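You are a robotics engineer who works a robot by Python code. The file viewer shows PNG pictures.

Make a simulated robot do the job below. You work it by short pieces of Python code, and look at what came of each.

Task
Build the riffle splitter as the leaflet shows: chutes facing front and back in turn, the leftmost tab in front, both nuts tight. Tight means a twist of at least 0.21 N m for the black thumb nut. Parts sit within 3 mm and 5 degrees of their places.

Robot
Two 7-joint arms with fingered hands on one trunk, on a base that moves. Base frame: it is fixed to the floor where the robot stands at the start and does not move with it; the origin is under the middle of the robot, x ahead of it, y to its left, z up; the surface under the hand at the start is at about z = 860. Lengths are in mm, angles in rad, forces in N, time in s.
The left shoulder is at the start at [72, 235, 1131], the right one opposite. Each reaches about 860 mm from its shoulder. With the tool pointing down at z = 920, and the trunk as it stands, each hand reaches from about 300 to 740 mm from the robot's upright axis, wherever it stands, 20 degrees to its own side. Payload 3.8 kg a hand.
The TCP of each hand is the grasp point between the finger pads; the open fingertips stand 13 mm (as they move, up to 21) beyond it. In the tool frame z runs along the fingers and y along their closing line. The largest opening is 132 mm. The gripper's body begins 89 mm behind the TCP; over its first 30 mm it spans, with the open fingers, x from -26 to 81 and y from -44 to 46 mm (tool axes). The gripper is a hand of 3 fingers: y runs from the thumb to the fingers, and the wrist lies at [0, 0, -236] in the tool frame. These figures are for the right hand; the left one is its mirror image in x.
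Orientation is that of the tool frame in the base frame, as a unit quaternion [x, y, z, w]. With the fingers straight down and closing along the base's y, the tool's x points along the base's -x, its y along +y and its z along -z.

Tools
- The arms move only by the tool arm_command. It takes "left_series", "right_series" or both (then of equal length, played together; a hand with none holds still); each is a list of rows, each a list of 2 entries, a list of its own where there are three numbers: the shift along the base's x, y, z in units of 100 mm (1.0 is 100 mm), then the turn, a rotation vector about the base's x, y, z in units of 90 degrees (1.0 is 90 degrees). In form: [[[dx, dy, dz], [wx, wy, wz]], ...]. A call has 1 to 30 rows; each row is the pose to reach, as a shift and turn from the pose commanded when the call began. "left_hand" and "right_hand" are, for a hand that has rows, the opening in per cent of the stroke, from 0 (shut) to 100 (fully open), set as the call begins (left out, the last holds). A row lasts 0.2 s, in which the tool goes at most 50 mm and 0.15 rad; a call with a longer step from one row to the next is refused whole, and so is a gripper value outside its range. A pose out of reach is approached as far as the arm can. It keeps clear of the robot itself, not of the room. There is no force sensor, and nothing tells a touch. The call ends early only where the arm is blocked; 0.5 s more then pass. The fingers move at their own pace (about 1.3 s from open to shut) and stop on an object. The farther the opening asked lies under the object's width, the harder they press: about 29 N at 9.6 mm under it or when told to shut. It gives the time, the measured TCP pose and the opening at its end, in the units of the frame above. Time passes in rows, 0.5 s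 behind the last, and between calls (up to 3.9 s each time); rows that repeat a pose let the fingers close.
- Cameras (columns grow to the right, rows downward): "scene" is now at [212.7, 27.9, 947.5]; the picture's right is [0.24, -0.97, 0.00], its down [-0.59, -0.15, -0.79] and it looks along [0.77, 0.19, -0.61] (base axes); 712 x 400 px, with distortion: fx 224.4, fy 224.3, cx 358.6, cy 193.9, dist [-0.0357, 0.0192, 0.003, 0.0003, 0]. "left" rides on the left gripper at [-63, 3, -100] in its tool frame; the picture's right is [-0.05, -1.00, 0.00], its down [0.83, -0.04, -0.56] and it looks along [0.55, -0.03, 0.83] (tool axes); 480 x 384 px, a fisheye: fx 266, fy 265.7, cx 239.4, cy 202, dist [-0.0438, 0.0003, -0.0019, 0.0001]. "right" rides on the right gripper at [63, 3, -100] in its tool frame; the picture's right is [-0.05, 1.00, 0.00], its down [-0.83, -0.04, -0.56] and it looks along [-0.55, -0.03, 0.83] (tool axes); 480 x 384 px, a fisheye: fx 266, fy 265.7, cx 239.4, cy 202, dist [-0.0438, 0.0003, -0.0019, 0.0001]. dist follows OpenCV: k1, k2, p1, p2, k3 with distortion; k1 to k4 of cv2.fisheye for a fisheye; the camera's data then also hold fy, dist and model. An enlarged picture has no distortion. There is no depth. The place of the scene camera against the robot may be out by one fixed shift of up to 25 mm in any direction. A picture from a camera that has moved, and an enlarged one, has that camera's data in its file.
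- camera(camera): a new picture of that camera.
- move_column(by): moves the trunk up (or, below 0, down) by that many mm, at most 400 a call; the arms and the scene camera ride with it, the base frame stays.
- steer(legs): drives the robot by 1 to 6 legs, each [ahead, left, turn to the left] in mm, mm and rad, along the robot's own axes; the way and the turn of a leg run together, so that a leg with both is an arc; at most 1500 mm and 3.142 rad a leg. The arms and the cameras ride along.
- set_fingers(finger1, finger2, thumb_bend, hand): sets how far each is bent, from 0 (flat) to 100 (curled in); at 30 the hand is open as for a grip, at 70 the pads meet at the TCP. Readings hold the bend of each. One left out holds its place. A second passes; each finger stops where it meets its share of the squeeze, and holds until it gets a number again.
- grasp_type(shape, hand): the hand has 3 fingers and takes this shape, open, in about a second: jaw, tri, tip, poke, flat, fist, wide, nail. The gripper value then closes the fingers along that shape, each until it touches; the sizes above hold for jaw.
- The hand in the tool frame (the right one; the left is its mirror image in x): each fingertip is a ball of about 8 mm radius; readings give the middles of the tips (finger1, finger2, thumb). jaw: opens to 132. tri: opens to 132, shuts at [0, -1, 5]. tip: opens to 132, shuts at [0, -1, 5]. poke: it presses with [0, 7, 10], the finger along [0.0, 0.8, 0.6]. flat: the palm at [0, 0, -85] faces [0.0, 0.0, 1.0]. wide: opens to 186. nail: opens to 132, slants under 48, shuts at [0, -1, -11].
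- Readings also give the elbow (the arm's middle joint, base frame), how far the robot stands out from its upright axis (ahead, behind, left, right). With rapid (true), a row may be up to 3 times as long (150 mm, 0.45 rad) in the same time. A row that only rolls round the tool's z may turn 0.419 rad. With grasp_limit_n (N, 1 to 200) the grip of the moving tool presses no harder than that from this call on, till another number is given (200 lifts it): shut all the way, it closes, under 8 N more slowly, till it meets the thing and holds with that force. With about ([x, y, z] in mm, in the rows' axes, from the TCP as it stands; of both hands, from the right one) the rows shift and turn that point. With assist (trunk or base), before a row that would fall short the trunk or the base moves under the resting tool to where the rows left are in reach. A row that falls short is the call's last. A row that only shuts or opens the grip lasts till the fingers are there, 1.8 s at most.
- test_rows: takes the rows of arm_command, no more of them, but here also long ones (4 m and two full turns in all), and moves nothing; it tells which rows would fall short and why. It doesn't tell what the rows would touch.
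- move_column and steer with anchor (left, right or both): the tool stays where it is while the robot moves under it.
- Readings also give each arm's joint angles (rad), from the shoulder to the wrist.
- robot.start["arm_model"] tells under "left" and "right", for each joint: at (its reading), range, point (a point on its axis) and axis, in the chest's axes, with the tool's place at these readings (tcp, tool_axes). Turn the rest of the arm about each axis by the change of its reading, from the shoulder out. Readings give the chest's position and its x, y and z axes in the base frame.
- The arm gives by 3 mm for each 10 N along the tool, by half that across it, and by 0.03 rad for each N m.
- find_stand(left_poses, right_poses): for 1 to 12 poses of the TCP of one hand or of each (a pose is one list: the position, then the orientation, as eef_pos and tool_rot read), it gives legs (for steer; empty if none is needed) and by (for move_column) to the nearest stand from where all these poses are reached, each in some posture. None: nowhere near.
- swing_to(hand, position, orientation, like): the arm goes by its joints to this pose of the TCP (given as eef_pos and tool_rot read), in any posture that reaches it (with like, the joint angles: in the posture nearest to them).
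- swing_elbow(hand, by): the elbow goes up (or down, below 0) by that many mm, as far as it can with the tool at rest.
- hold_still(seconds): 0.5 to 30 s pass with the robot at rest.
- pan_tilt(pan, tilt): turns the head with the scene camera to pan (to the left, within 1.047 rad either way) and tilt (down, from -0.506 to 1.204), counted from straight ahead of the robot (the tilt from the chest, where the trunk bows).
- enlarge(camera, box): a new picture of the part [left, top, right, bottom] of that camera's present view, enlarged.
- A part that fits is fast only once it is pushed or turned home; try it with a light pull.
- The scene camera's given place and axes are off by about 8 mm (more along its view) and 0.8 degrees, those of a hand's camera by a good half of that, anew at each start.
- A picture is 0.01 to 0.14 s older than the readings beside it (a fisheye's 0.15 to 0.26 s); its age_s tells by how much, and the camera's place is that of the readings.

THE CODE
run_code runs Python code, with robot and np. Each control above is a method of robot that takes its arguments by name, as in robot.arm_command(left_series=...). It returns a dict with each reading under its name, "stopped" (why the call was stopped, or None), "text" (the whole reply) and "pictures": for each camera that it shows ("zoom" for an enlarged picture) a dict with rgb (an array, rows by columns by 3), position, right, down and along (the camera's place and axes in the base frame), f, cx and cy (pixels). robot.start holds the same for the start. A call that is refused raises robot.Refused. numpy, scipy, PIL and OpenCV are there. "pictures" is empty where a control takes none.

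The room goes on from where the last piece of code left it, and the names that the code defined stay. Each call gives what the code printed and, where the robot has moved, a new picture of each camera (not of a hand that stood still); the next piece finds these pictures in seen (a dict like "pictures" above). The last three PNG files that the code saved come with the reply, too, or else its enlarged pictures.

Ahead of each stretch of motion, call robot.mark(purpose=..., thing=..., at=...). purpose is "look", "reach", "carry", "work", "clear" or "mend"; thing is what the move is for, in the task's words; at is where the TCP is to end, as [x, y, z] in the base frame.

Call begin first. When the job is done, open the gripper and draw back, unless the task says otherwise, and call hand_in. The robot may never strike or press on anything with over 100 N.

Request:
begin()

```text
The code runs in /workdir/runs/start0.
time_s: 0.0
left_eef_pos: [470.4, 65.0, 988.1]
left_tool_rot: [0.0, 1.0, 0.0, 0.0]
left_opening: 132.2
left_shape: jaw
left_bend: [30.0, 30.0, 30.0]
left_fingertips: [[-11.7, 73.9, 5.4], [12.2, 73.5, 5.1], [-0.5, -74.8, 4.1]]
left_joint angles: [1.874, 0.843, -1.075, 1.756, -1.452, 1.768, -0.227]
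left_elbow: [374.7, 340.5, 1162.7]
right_eef_pos: [331.9, -288.4, 986.8]
right_tool_rot: [0.0, 1.0, 0.001, 0.0]
right_opening: 131.9
right_shape: jaw
right_bend: [30.0, 30.0, 30.0]
right_fingertips: [[11.7, 73.5, 5.6], [-13.0, 74.7, 4.8], [0.1, -74.3, 4.2]]
right_joint angles: [0.148, 2.197, 0.401, 2.3, 2.108, -1.271, -0.684]
right_elbow: [129.1, -496.5, 1297.5]
trunk travel left (down, up): [-419.0, 63.0]
robot x, y, heading: [0.0, -1.2, -0.002]
stands out: [557.0, 280.0, 407.0, 575.0]
chest position: [26.8, -0.2, 1121.7]
chest axes: [[0.933, 0.0, -0.3599], [0.0, 1.0, 0.0], [0.3599, 0.0, 0.933]]
head pan, tilt: [0.246, 0.658]
at 0 s; pictures: scene, right, left
```

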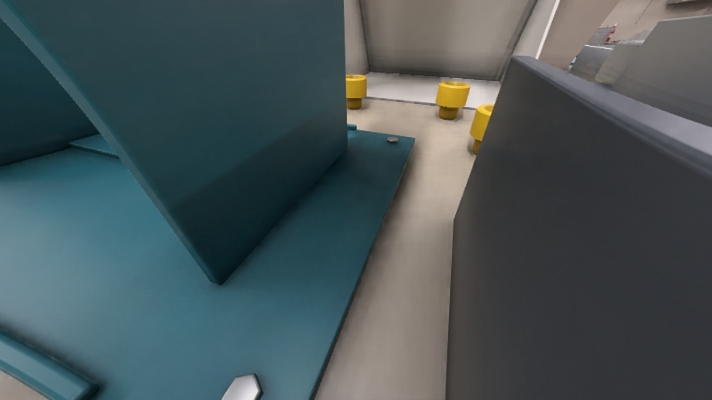

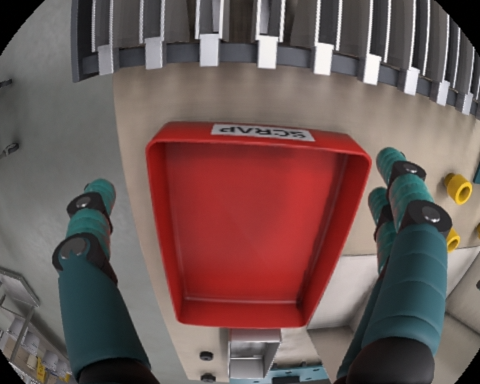

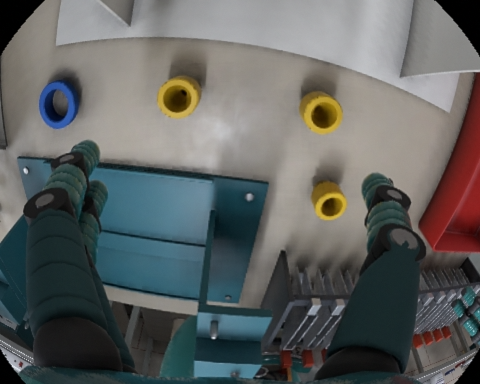

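```python
import pprint
s=robot.start
for k,v in s.items():
    if k!='pictures': 
        print(k, ':', v if k!='text' else '')
for k,p in s['pictures'].items():
    print(k,{a:(b if a!='rgb' else b.shape) for a,b in p.items()})
print([m for m in dir(robot) if not m.startswith('_')])
```

```text
stopped : None
text : 
time_s : 0.0
left_eef_pos : [470.4, 65.0, 988.1]
left_tool_rot : [0.0, 1.0, 0.0, 0.0]
left_opening : 132.2
left_shape : jaw
left_bend : [30.0, 30.0, 30.0]
left_fingertips : [[-11.7, 73.9, 5.4], [12.2, 73.5, 5.1], [-0.5, -74.8, 4.1]]
left_joint angles : [1.874, 0.843, -1.075, 1.756, -1.452, 1.768, -0.227]
left_elbow : [374.7, 340.5, 1162.7]
right_eef_pos : [331.9, -288.4, 986.8]
right_tool_rot : [0.0, 1.0, 0.001, 0.0]
right_opening : 131.9
right_shape : jaw
right_bend : [30.0, 30.0, 30.0]
right_fingertips : [[11.7, 73.5, 5.6], [-13.0, 74.7, 4.8], [0.1, -74.3, 4.2]]
right_joint angles : [0.148, 2.197, 0.401, 2.3, 2.108, -1.271, -0.684]
right_elbow : [129.1, -496.5, 1297.5]
trunk travel left (down, up) : [-419.0, 63.0]
robot x, y, heading : [0.0, -1.2, -0.002]
stands out : [557.0, 280.0, 407.0, 575.0]
chest position : [26.8, -0.2, 1121.7]
chest axes : [[0.933, 0.0, -0.3599], [0.0, 1.0, 0.0], [0.3599, 0.0, 0.933]]
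head pan, tilt : [0.246, 0.658]
arm_model : {'left': {'at': [1.87518, 0.84247, -1.0746, 1.7551, -1.45264, 1.76819, -0.22724], 'range': [[-1.15192, 2.96706], [-0.40143, 2.56563], [-2.56563, 2.56563], [0.03491, 2.51327], [-2.86234, 2.86234], [-2.00713, 2.00713], [-3.00197, 3.00197]], 'point': [[20.0, 173.9, 0.0], [39.5, 235.1, 25.3], [118.5, 275.4, 63.8], [311.5, 343.2, 163.7], [349.7, 259.5, 202.1], [377.2, 66.2, 255.3], [397.0, 66.2, 203.9]], 'axis': [[0.0, -0.9553, -0.2955], [-0.2997, -0.2819, 0.9114], [-0.8171, -0.4173, -0.3978], [0.4981, -0.1634, -0.8516], [-0.1358, 0.9553, -0.2627], [0.9092, 0.2255, 0.3501], [-0.3594, 0.0002, 0.9332]], 'slides': [False, False, False, False, False, False, False], 'tcp': [462.2, 66.1, 34.7], 'tool_axes': [[-0.9332, -0.0003, -0.3594], [-0.0002, 1.0, -0.0003], [0.3594, -0.0002, -0.9332]]}, 'right': {'at': [0.14888, 2.19807, 0.40143, 2.30069, 2.10783, -1.27008, -0.68347], 'range': [[-1.15192, 2.96706], [-0.40143, 2.56563], [-2.56563, 2.56563], [0.03491, 2.51327], [-2.86234, 2.86234], [-2.00713, 2.00713], [-3.00197, 3.00197]], 'point': [[20.0, -173.9, 0.0], [23.0, -242.8, 0.2], [18.4, -321.3, 56.7], [33.0, -496.3, 201.5], [112.5, -438.3, 217.4], [248.0, -288.4, 205.5], [267.8, -288.4, 154.2]], 'axis': [[0.0, -0.9553, 0.2955], [-0.9889, -0.0438, -0.1416], [-0.0477, -0.8106, 0.5836], [-0.5157, 0.5203, 0.6807], [0.6693, 0.7406, -0.0591], [0.7234, -0.6314, 0.2792], [0.3601, 0.0, -0.9329]], 'slides': [False, False, False, False, False, False, False], 'tcp': [333.1, -288.4, -15.0], 'tool_axes': [[-0.9329, -0.0001, -0.3601], [-0.0001, 1.0, 0.0], [0.3601, 0.0, -0.9329]]}}
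scene {'position': array([212.7,  27.9, 947.5]), 'right': array([ 0.2436, -0.9699,  0.    ]), 'down': array([-0.5937, -0.1491, -0.7907]), 'along': array([ 0.7669,  0.1926, -0.6122]), 'f': 224.4, 'cx': 358.6, 'cy': 193.9, 'fy': 224.3, 'dist': array([-0.0357,  0.0192,  0.003 ,  0.0003,  0.    ]), 'model': 'radial', 'age_s': 0.052, 'rgb': (400, 712, 3)}
right {'position': array([ 269.4, -284.7, 1087.8]), 'right': array([ 0.0525,  0.9987, -0.0011]), 'down': array([ 0.83  , -0.043 ,  0.5562]), 'along': array([ 0.5553, -0.0301, -0.8311]), 'f': 266.0, 'cx': 239.4, 'cy': 202.0, 'fy': 265.7, 'dist': array([-0.0438,  0.0003, -0.0019,  0.0001]), 'model': 'fisheye', 'age_s': 0.215, 'rgb': (384, 480, 3)}
left {'position': array([ 531.1,   70.3, 1087.4]), 'right': array([ 5.150e-02, -9.986e-01, -9.000e-04]), 'down': array([-0.8305, -0.0433,  0.5553]), 'along': array([-0.5547, -0.0279, -0.8316]), 'f': 266.0, 'cx': 239.4, 'cy': 202.0, 'fy': 265.7, 'dist': array([-0.0438,  0.0003, -0.0019,  0.0001]), 'model': 'fisheye', 'age_s': 0.163, 'rgb': (384, 480, 3)}
['Refused', 'start']
at 0 s; pictures: none, as the robot has not moved
```

```python
from PIL import Image
import cv2
def save(p,name,scale=2,rot=False):
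    im=p['rgb'] if isinstance(p,dict) else p
    im=Image.fromarray(np.asarray(im).astype(np.uint8))
    if rot: im=im.rotate(180)
    im=im.resize((int(im.width*scale),int(im.height*scale)),Image.LANCZOS)
    im.save(name)
P0=robot.start['pictures']
save(P0['left'],'l.png',2.5); save(P0['right'],'r.png',2.5,True); save(P0['scene'],'s.png',2)
```

```text
at 0 s; pictures: l.png, r.png, s.png
```

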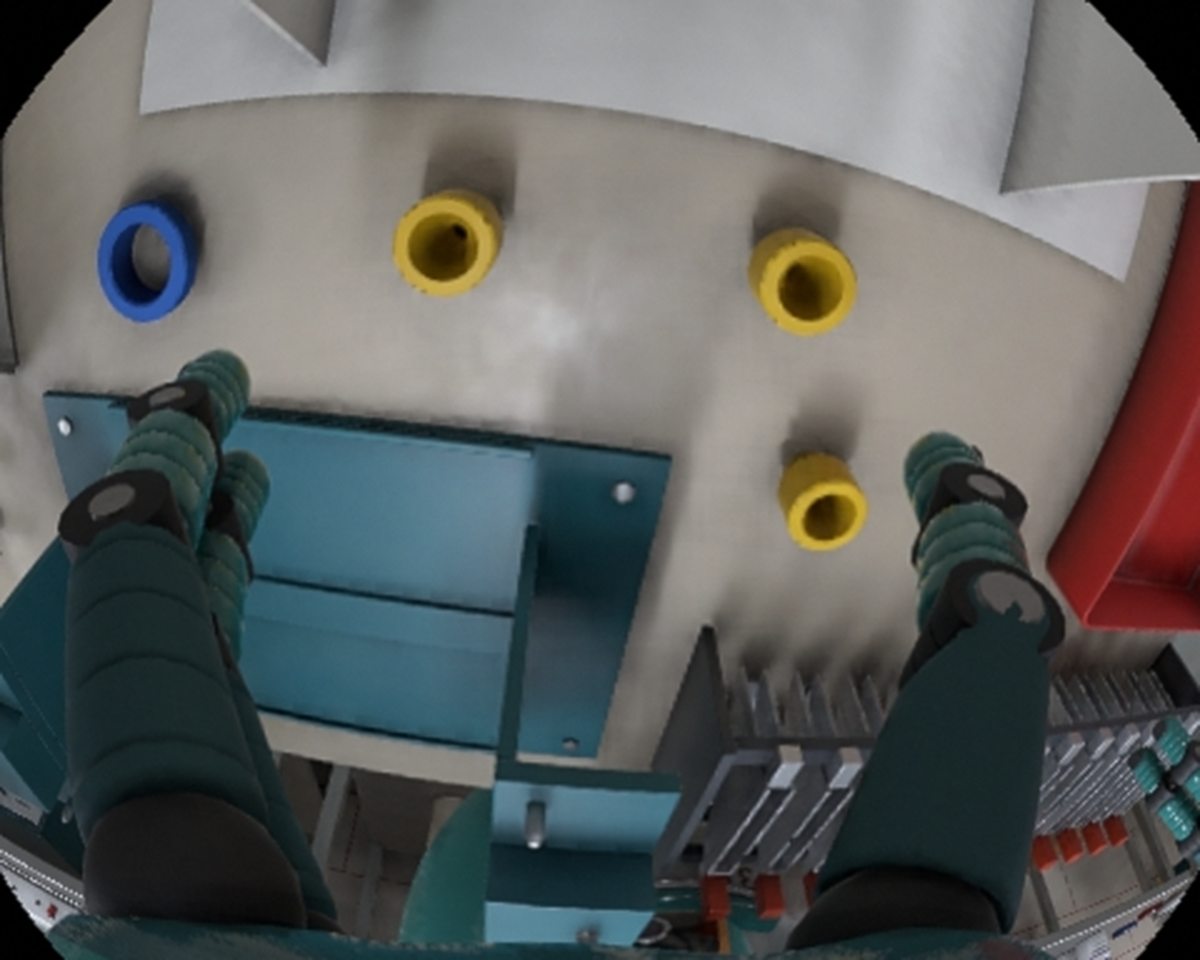

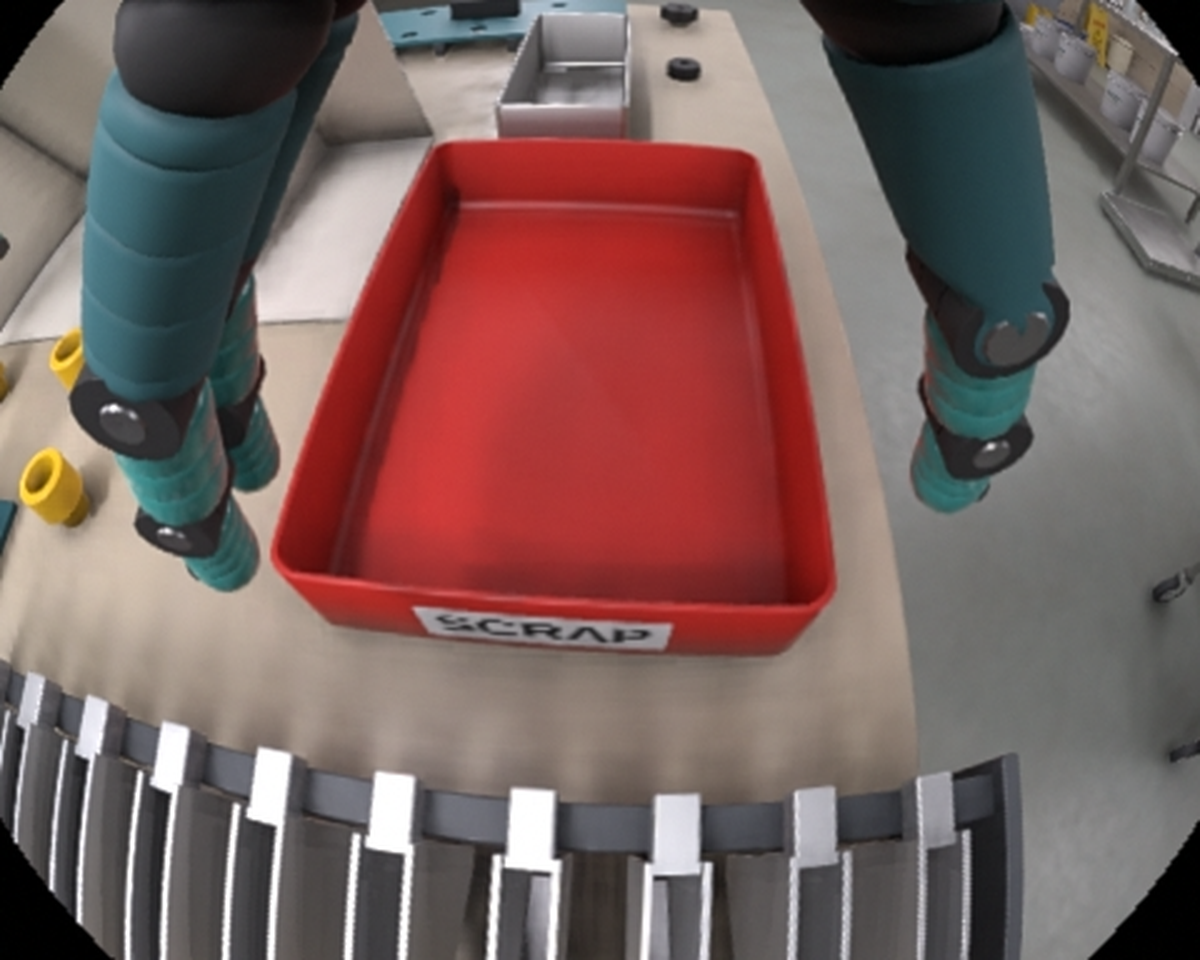

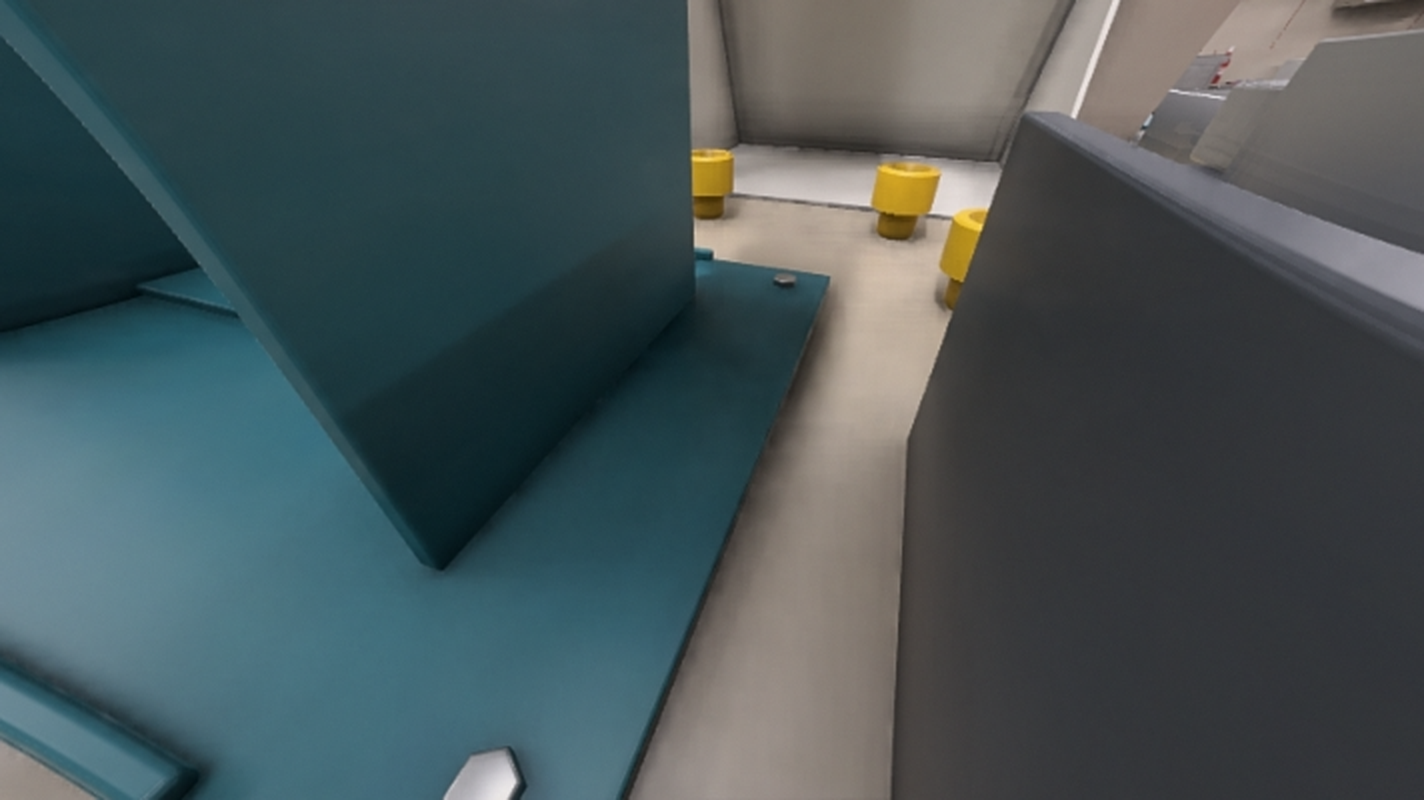

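```python
robot.mark(purpose="look", thing="leaflet and parts", at=[470.4,65,988.1])
r=robot.pan_tilt(pan=0.0, tilt=0.0)
print(r['text'])
p=r['pictures']['scene']; print({a:b for a,b in p.items() if a!='rgb'})
```

```text
time_s: 1.4
left_eef_pos: [470.4, 65.0, 988.1]
left_tool_rot: [0.0, 1.0, 0.0, 0.0]
left_opening: 132.2
left_shape: jaw
left_bend: [30.0, 30.0, 30.0]
left_fingertips: [[-11.7, 73.9, 5.4], [12.2, 73.5, 5.1], [-0.5, -74.8, 4.1]]
left_joint angles: [1.874, 0.843, -1.075, 1.756, -1.452, 1.768, -0.227]
left_elbow: [374.7, 340.5, 1162.7]
right_eef_pos: [331.9, -288.4, 986.8]
right_tool_rot: [0.0, 1.0, 0.001, 0.0]
right_opening: 131.9
right_shape: jaw
right_bend: [30.0, 30.0, 30.0]
right_fingertips: [[11.7, 73.5, 5.6], [-13.0, 74.7, 4.8], [0.1, -74.3, 4.2]]
right_joint angles: [0.148, 2.197, 0.401, 2.3, 2.108, -1.271, -0.684]
right_elbow: [129.1, -496.5, 1297.5]
trunk travel left (down, up): [-419.0, 63.0]
robot x, y, heading: [0.0, -1.2, -0.002]
stands out: [557.0, 280.0, 407.0, 575.0]
chest position: [26.8, -0.2, 1121.7]
chest axes: [[0.933, 0.0, -0.3599], [0.0, 1.0, 0.0], [0.3599, 0.0, 0.933]]
head pan, tilt: [0.0, -0.002]
Traceback (most recent call last):
  File "code3", line 5, in <module>
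    p=r['pictures']['scene']; print({a:b for a,b in p.items() if a!='rgb'})
      ~~~~~~~~~~~~~^^^^^^^^^
KeyError: 'scene'
at 1 s; pictures: scene
```

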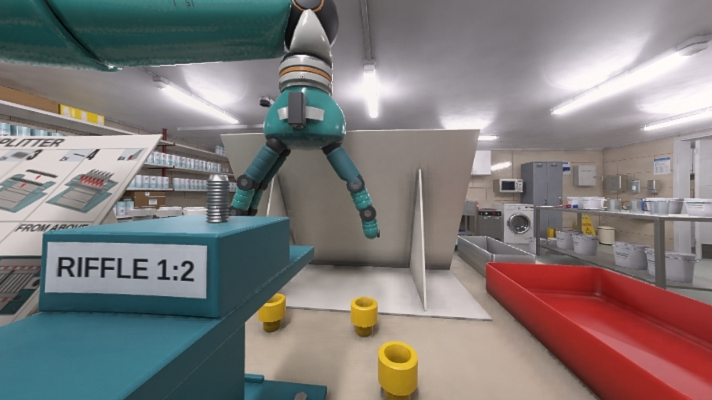

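```python
def info(p): return {a:(np.round(b,4).tolist() if isinstance(b,np.ndarray) else b) for a,b in p.items() if a!='rgb'}
print(info(seen['scene']))
S1=seen['scene']
save(S1,'s.png',2)
```

```text
{'position': [227.1, 0.0, 1029.7], 'right': [0.0003, -1.0, 0.0], 'down': [0.0014, 0.0, -1.0], 'along': [1.0, 0.0003, 0.0014], 'f': 224.4, 'cx': 358.6, 'cy': 193.9, 'fy': 224.3, 'dist': [-0.0357, 0.0192, 0.003, 0.0003, 0.0], 'model': 'radial', 'age_s': 0.024}
at 1 s; pictures: s.png
```

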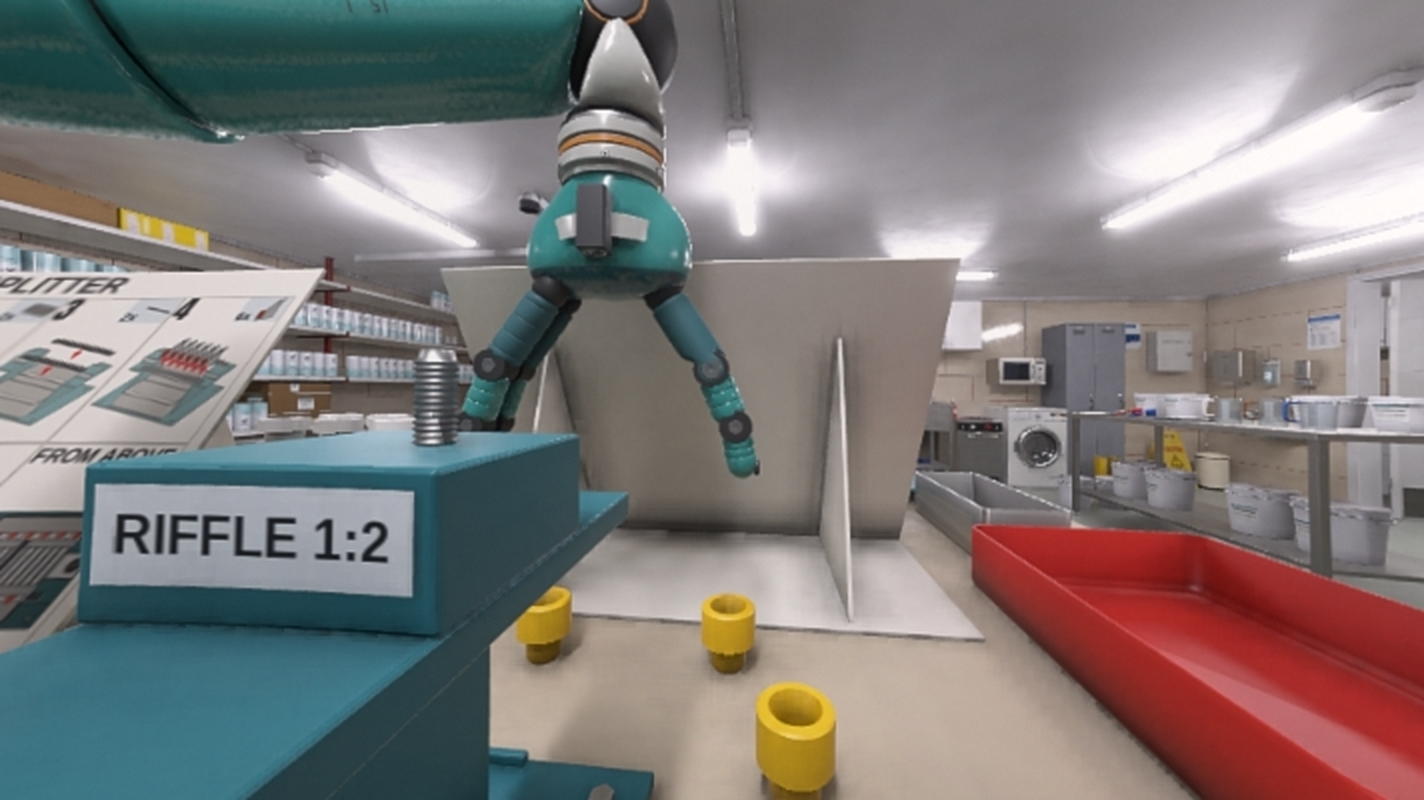

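```python
r=robot.pan_tilt(pan=0.75, tilt=-0.25)
S2=robot.camera(camera='scene')['pictures']['scene']
print(info(S2))
save(S2,'s.png',2)
```

```text
{'position': [193.4, 85.5, 1029.7], 'right': [0.6817, -0.7316, 0.0], 'down': [0.001, 0.001, -1.0], 'along': [0.7316, 0.6817, 0.0014], 'f': 224.4, 'cx': 358.6, 'cy': 193.9, 'fy': 224.3, 'dist': [-0.0357, 0.0192, 0.003, 0.0003, 0.0], 'model': 'radial', 'age_s': 0.024}
at 3 s; pictures: scene, s.png
```

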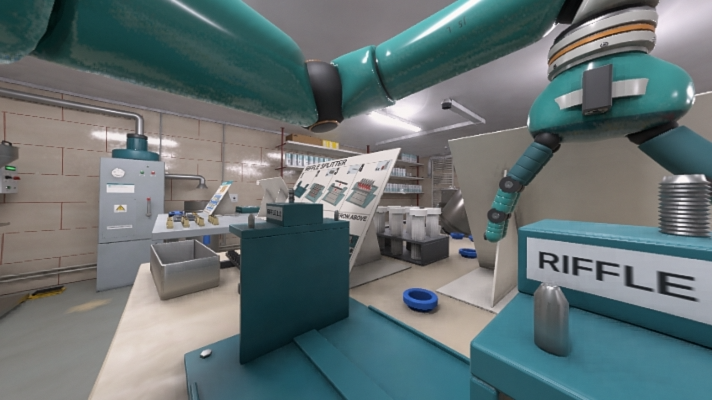

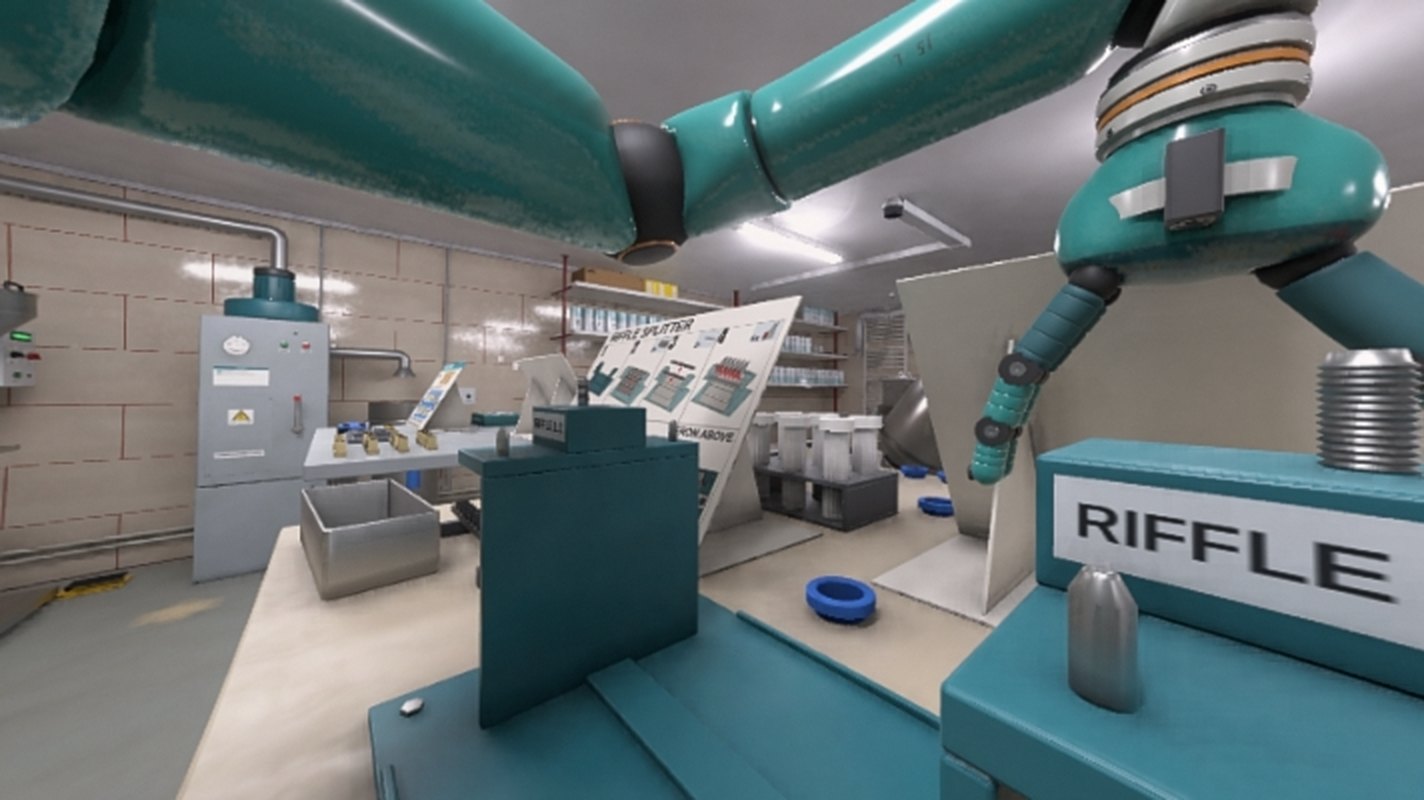

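```python
print(r['text'][-120:])
z=robot.enlarge(camera='scene',box=[280,135,410,235])['pictures']['zoom']; print(info(z),z['rgb'].shape); save(z,'z1.png',1.5)
z=robot.enlarge(camera='scene',box=[140,170,320,310])['pictures']['zoom']; save(z,'z2.png',1.5)
```

```text
est axes: [[0.933, 0.0, -0.3599], [0.0, 1.0, 0.0], [0.3599, 0.0, 0.933]]
head pan, tilt: [0.75, -0.002]
cut short: leg 1
{'position': [193.4, 85.5, 1029.7], 'right': [0.6817, -0.7316, 0.0], 'down': [0.001, 0.001, -1.0], 'along': [0.7316, 0.6817, 0.0014], 'f': 886.6, 'cx': 410.4, 'cy': 234.9, 'age_s': 0.024} (398, 712, 3)
at 3 s; pictures: z1.png, z2.png
```

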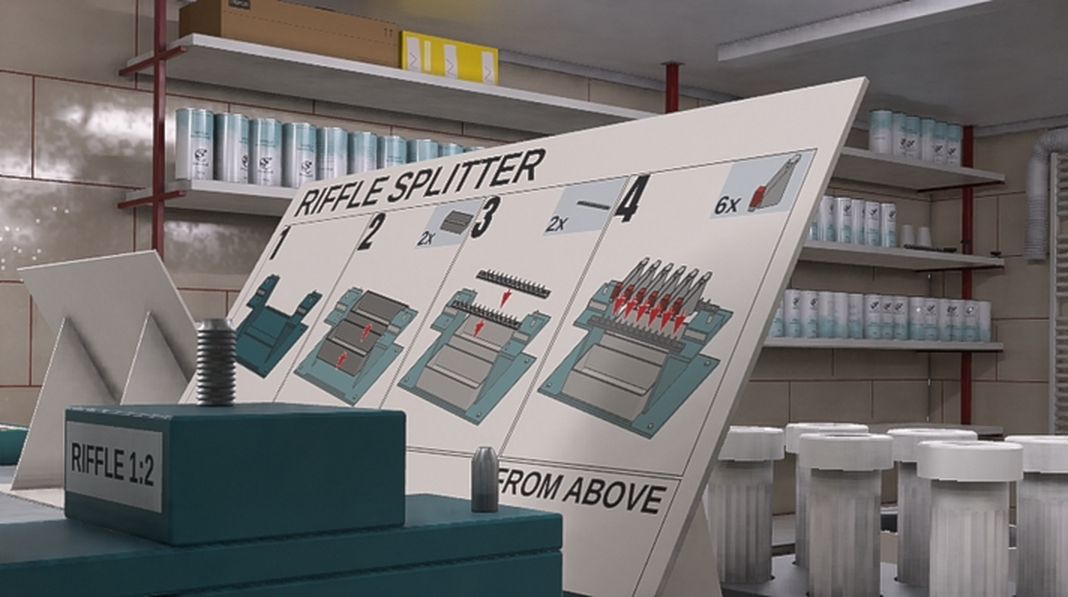

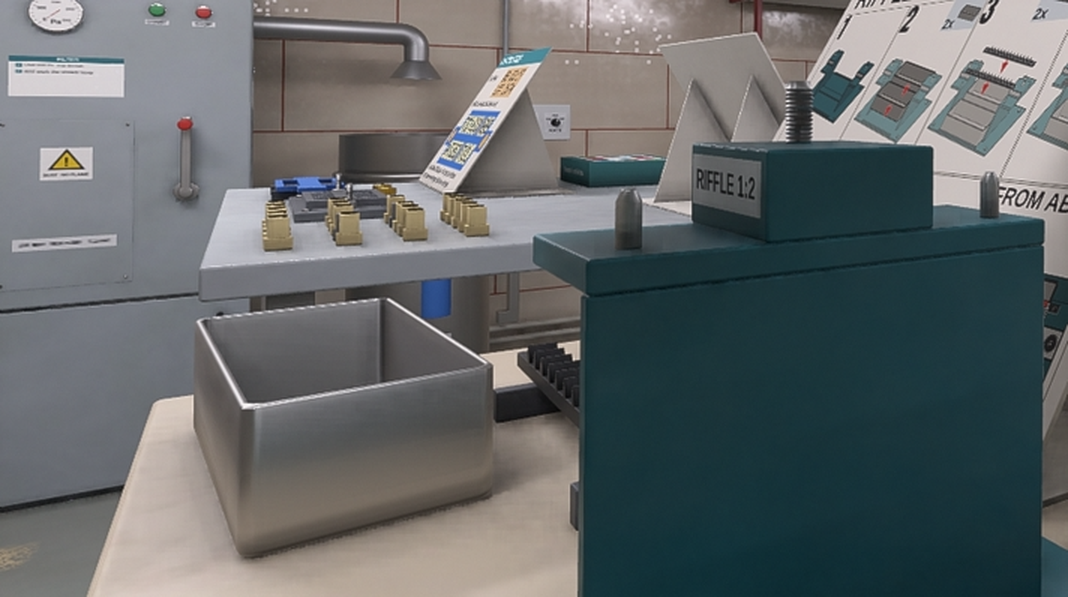

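```python
from scipy.spatial.transform import Rotation as Rot
from scipy.optimize import least_squares
def camR(p): return np.array([p['right'],p['down'],p['along']],float).T
def ray(p,uv):
    u,v=uv; f=p['f']; fy=p.get('fy',f) or f
    K=np.array([[f,0,p['cx']],[0,fy,p['cy']],[0,0,1.]])
    m=p.get('model',None)
    if m=='fisheye':
        x=(u-p['cx'])/f; y=(v-p['cy'])/fy; td=np.hypot(x,y); k=p['dist']; t=td
        for _ in range(20): t=td/(1+k[0]*t**2+k[1]*t**4+k[2]*t**6+k[3]*t**8)
        d=np.array([x/max(td,1e-9)*np.sin(t),y/max(td,1e-9)*np.sin(t),np.cos(t)])
    elif m=='radial':
        q=cv2.undistortPointsIter(np.array([[[u,v]]],float),K,np.array(p['dist'],float),None,None,(3,100,1e-9))[0,0]; d=np.array([q[0],q[1],1])
    else: d=np.array([(u-p['cx'])/f,(v-p['cy'])/fy,1])
    d=camR(p)@d; return np.array(p['position'],float), d/np.linalg.norm(d)
def proj(p,X):
    X=np.atleast_2d(np.array(X,float)); c=(X-np.array(p['position']))@camR(p); f=p['f']; fy=p.get('fy',f) or f
    m=p.get('model',None)
    if m=='fisheye':
        r=np.hypot(c[:,0],c[:,1]); t=np.arctan2(r,c[:,2]); k=p['dist']; td=t*(1+k[0]*t**2+k[1]*t**4+k[2]*t**6+k[3]*t**8)
        x=c[:,0]/np.maximum(r,1e-9)*td; y=c[:,1]/np.maximum(r,1e-9)*td
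    else:
        x=c[:,0]/c[:,2]; y=c[:,1]/c[:,2]
        if m=='radial':
            k1,k2,p1,p2,k3=p['dist']; r2=x*x+y*y; s=1+k1*r2+k2*r2**2+k3*r2**3
            x,y=x*s+2*p1*x*y+p2*(r2+2*x*x), y*s+p1*(r2+2*y*y)+2*p2*x*y
    o=np.c_[x*f+p['cx'],y*fy+p['cy']]
    return o[0] if len(o)==1 else o
def onz(p,uv,z):
    o,d=ray(p,uv); return o+d*(z-o[2])/d[2]
def onplane(p,uv,P,n):
    o,d=ray(p,uv); n=np.array(n,float); return o+d*np.dot(np.array(P)-o,n)/np.dot(d,n)
def tri(obs):
    A=np.zeros((3,3)); b=np.zeros(3); R=[ray(p,uv) for p,uv in obs]
    for o,d in R:
        M=np.eye(3)-np.outer(d,d); A+=M; b+=M@o
    X=np.linalg.solve(A,b)
    return X,[round(float(np.linalg.norm(np.cross(X-o,d))),1) for o,d in R]
np.set_printoptions(precision=1,suppress=True,linewidth=160)
L0,R0,S0=P0['left'],P0['right'],P0['scene']
print('right stud top',tri([(S1,(218,175)),(S2,(684,176))]))
print('yellow near',tri([(S1,(398,352)),(L0,(330,205))]))
print('yellow far',tri([(S1,(364,301)),(L0,(323,115)),(S0,(454,84))]))
print('plate far right corner',tri([(S0,(415,138)),(L0,(268,182)),(S1,(327,386))]))
print('plate corners', onz(L0,(18,157),865),onz(L0,(239,303),865),onz(S2,(185,354),865))
print('rear pin right', tri([(L0,(214,338)),(L0,(214,338.01))]) if 0 else '')
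print('scrap corner',tri([(S1,(487,264)),(R0,(480-176,384-57))]))
print('leaflet top right',tri([(S1,(161,134.5)),(S2,(401,148))]))
print('pan corner',onz(S2,(161,300),860),onz(S2,(219,285),860))
print('table edge',onz(S2,(88,399),860),onz(S2,(140,264),860))
for uv in [(80,78),(106,60),(153,53),(209,50),(267,52),(323,59),(371,69)]: print(uv,onz(R0,uv,960),onz(R0,uv,990))
```

```text
right stud top (array([ 319. ,   58.3, 1036.9]), [0.9, 0.9])
yellow near (array([406. , -25. , 899.9]), [7.3, 7.3])
yellow far (array([487.6,  -3. , 899.1]), [6.5, 8.3, 5.5])
plate far right corner (array([410. ,  29.4, 867. ]), [5.3, 7.6, 4.9])
plate corners [435.3 339.1 865. ] [206.   54.3 865. ] [238.9 373.7 865. ]
rear pin right 
scrap corner (array([ 596.6, -213.4,  913.7]), [0.4, 0.4])
leaflet top right (array([ 625.5,  357.9, 1136.3]), [2.6, 2.6])
pan corner [237.3 562.5 860. ] [319.3 560.9 860. ]
table edge [179.1 381.  860. ] [224.7 848.7 860. ]
(80, 78) [ 270.4 -370.5  960. ] [ 270.2 -350.3  990. ]
(106, 60) [ 264.7 -352.3  960. ] [ 265.8 -336.4  990. ]
(153, 53) [ 266.9 -326.1  960. ] [ 267.5 -316.4  990. ]
(209, 50) [ 269.4 -298.9  960. ] [ 269.4 -295.6  990. ]
(267, 52) [ 271.9 -272.2  960. ] [ 271.3 -275.1  990. ]
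(323, 59) [ 274.5 -245.   960. ] [ 273.3 -254.3  990. ]
(371, 69) [ 276.9 -218.3  960. ] [ 275.2 -233.9  990. ]
at 3 s; pictures: none, as the robot has not moved
```

```python
print('board top left',tri([(S1,(220.5,134.5)),(S2,(448.5,140.5))]))
print('board base near-left',tri([(S2,(436,290)),(L0,(56,45))]))
print('board base near-right',tri([(S1,(492,320)),(L0,(450,112))]))
print('rack end top far', tri([(S0,(514,57)),(L0,(290,300))]))
print('rack end bottom far', tri([(S0,(454,219)),(L0,(283,250))]))
z=robot.enlarge(camera='left',box=[180,230,420,384])['pictures']['zoom']; save(z,'z1.png',1.8); print(info(z),z['rgb'].shape)
z=robot.enlarge(camera='right',box=[60,0,420,120])['pictures']['zoom']; save(z,'z2.png',1.8,True)
z=robot.enlarge(camera='right',box=[170,290,370,384])['pictures']['zoom']; save(z,'z3.png',1.8,True)
```

```text
board top left (array([ 633.6,  254.2, 1137.8]), [2.2, 2.2])
board base near-left (array([554.1, 244.6, 869.7]), [0.5, 0.5])
board base near-right (array([ 512.6, -168. ,  864.9]), [4.9, 4.9])
rack end top far (array([309.4,   3.1, 935.7]), [5.5, 5.5])
rack end bottom far (array([311.7,   2.6, 860.1]), [4.2, 4.2])
{'position': [531.1, 70.3, 1087.4], 'right': [0.0515, -0.9986, -0.0009], 'down': [-0.8305, -0.0433, 0.5553], 'along': [-0.5547, -0.0278, -0.8316], 'f': 341.5, 'cx': 96.0, 'cy': 27.8, 'age_s': 0.168} (480, 480, 3)
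at 3 s; pictures: z1.png, z2.png, z3.png
```

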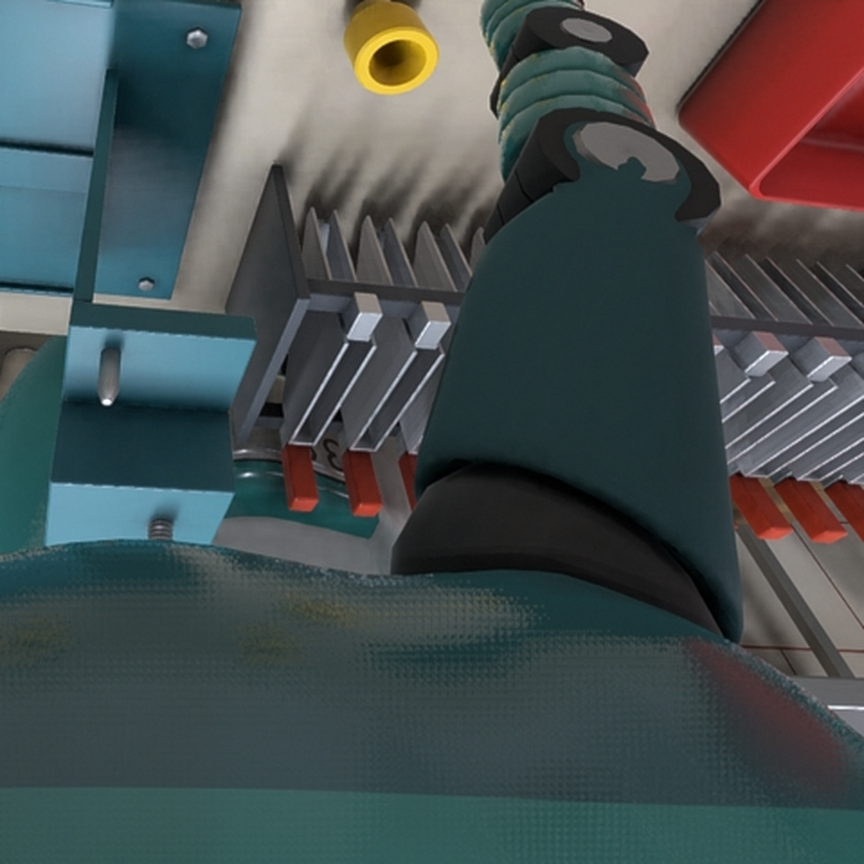

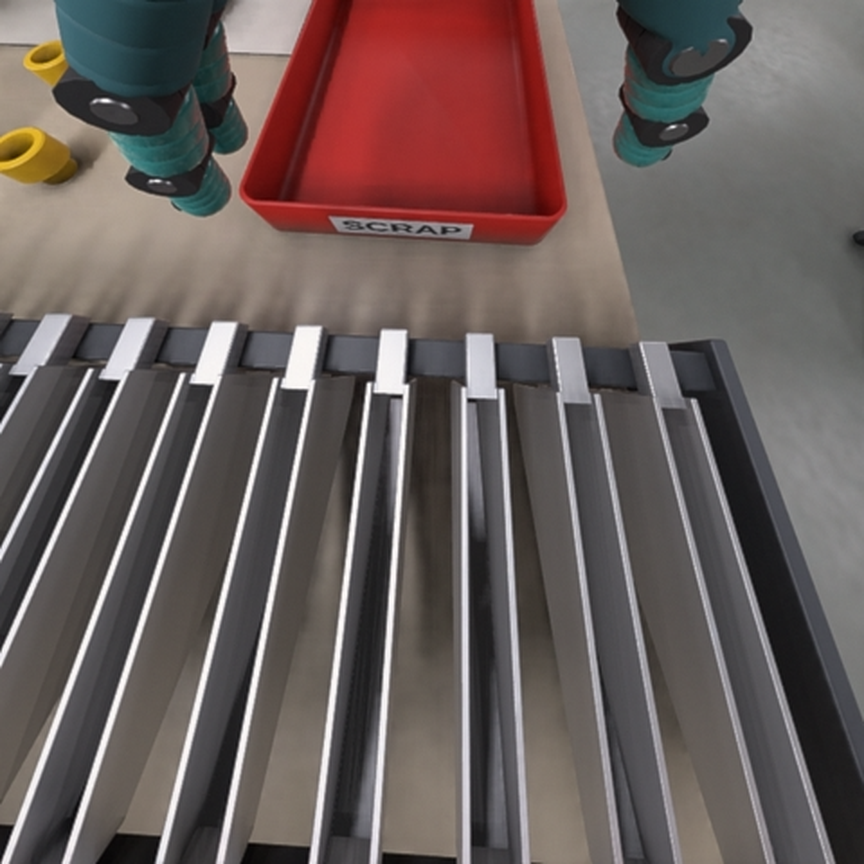

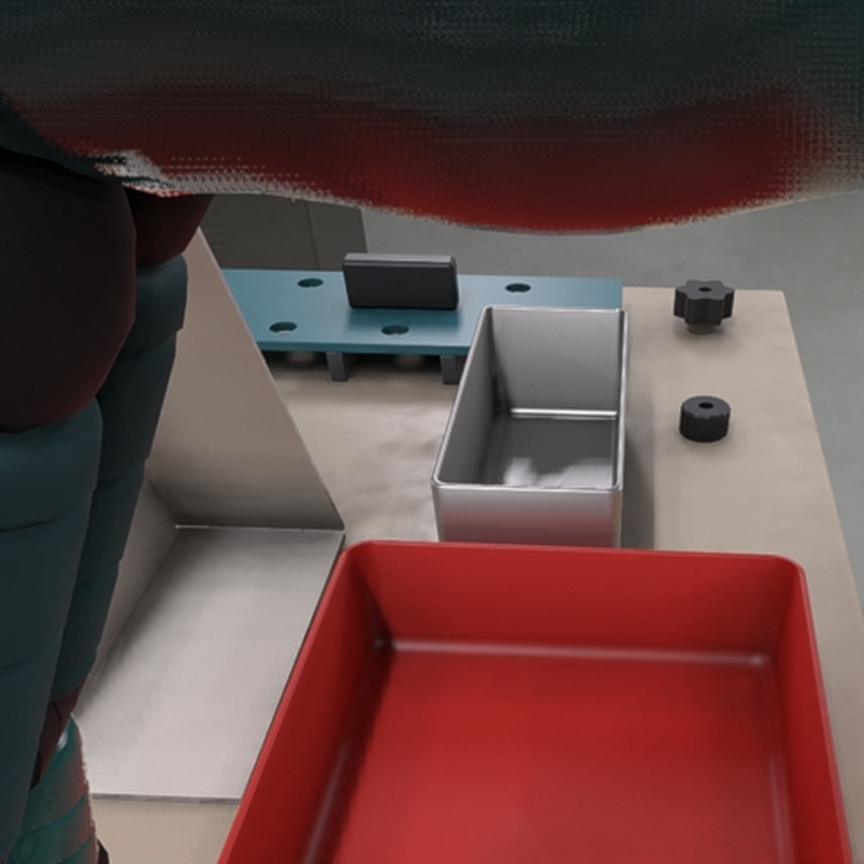

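```python
def short(r):
    ks=['time_s','left_eef_pos','left_tool_rot','left_opening','right_eef_pos','right_tool_rot','right_opening','robot x, y, heading','trunk travel left (down, up)','head pan, tilt','stopped']
    print('; '.join(f"{k}: {r[k]}" for k in ks if k in r))
    extra=[l for l in r['text'].split('\n') if not any(l.startswith(k+':') for k in r.keys())]
    if extra: print('EXTRA',extra)
    print([k for k in r.keys() if k not in robot.start.keys()], {k:r[k] for k in r.keys() if k not in robot.start.keys()})
robot.mark(purpose="look", thing="leaflet", at=[470,65,1160])
rows=[[[0,0,z],[0,0,0]] for z in (0.2,0.55,0.9,1.1)]
r=robot.arm_command(left_series=rows,right_series=rows); short(r)
r=robot.move_column(by=62); short(r); print(r['text'])
```

```text
time_s: 4.2; left_eef_pos: [470.8, 67.3, 1094.8]; left_tool_rot: [0.0, 1.0, 0.0, -0.001]; left_opening: 132.2; right_eef_pos: [331.0, -289.6, 1099.2]; right_tool_rot: [-0.001, 1.0, 0.001, 0.0]; right_opening: 131.9; robot x, y, heading: [0.0, -1.2, -0.002]; trunk travel left (down, up): [-419.0, 63.0]; head pan, tilt: [0.75, -0.002]; stopped: None
["left joints allow a turn about the tool's z of", "right joints allow a turn about the tool's z of"] {"left joints allow a turn about the tool's z of": [2.618, -3.491], "right joints allow a turn about the tool's z of": [4.014, -2.269]}
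time_s: 5.5; left_eef_pos: [471.5, 66.5, 1154.8]; left_tool_rot: [-0.001, 1.0, 0.0, -0.002]; left_opening: 132.2; right_eef_pos: [331.5, -289.4, 1156.9]; right_tool_rot: [0.001, 1.0, -0.001, -0.004]; right_opening: 131.9; robot x, y, heading: [0.0, -1.2, -0.002]; trunk travel left (down, up): [-481.0, 1.0]; head pan, tilt: [0.75, -0.002]; stopped: None
[] {}
time_s: 5.5
left_eef_pos: [471.5, 66.5, 1154.8]
left_tool_rot: [-0.001, 1.0, 0.0, -0.002]
left_opening: 132.2
left_shape: jaw
left_bend: [30.0, 30.0, 30.0]
left_fingertips: [[-11.7, 73.9, 5.4], [12.2, 73.5, 5.1], [-0.5, -74.8, 4.1]]
left_joint angles: [1.878, 0.731, -1.101, 1.396, -1.328, 1.871, -0.436]
left_elbow: [327.0, 308.0, 1299.2]
right_eef_pos: [331.5, -289.4, 1156.9]
right_tool_rot: [0.001, 1.0, -0.001, -0.004]
right_opening: 131.9
right_shape: jaw
right_bend: [30.0, 30.0, 30.0]
right_fingertips: [[11.7, 73.5, 5.6], [-13.0, 74.7, 4.8], [0.1, -74.3, 4.2]]
right_joint angles: [-0.159, 2.402, 0.588, 1.946, 2.377, -1.431, -0.93]
right_elbow: [82.6, -451.2, 1416.1]
trunk travel left (down, up): [-481.0, 1.0]
robot x, y, heading: [0.0, -1.2, -0.002]
stands out: [559.0, 280.0, 381.0, 530.0]
chest position: [-16.0, -0.8, 1182.5]
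chest axes: [[0.9918, 0.0001, -0.1277], [-0.0001, 1.0, 0.0], [0.1277, 0.0, 0.9918]]
head pan, tilt: [0.75, -0.002]
at 5 s; pictures: scene, right, left
```

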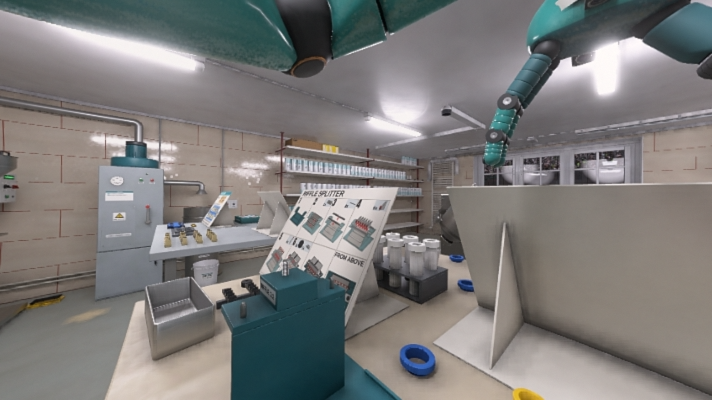

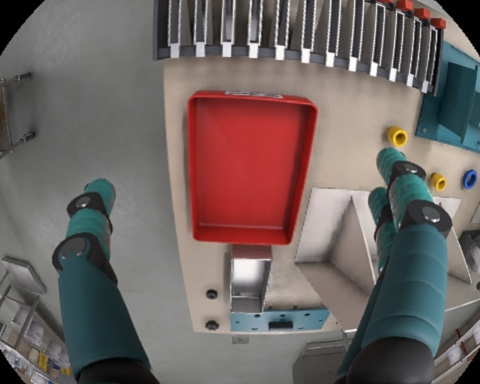

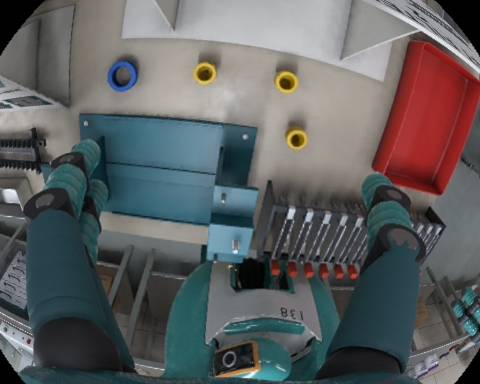

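```python
S3,L1,R1=seen['scene'],seen['left'],seen['right']
print(info(S3))
z=robot.enlarge(camera='scene',box=[250,180,410,320])['pictures']['zoom']; save(z,'z1.png',2); Z3=z
save(L1,'l.png',2.5); save(R1,'r.png',2.5,True)
```

```text
{'position': [201.0, 85.6, 1115.3], 'right': [0.6818, -0.7315, -0.0007], 'down': [0.0, 0.0009, -1.0], 'along': [0.7315, 0.6818, 0.0006], 'f': 224.4, 'cx': 358.6, 'cy': 193.9, 'fy': 224.3, 'dist': [-0.0357, 0.0192, 0.003, 0.0003, 0.0], 'model': 'radial', 'age_s': 0.029}
at 5 s; pictures: z1.png, l.png, r.png
```

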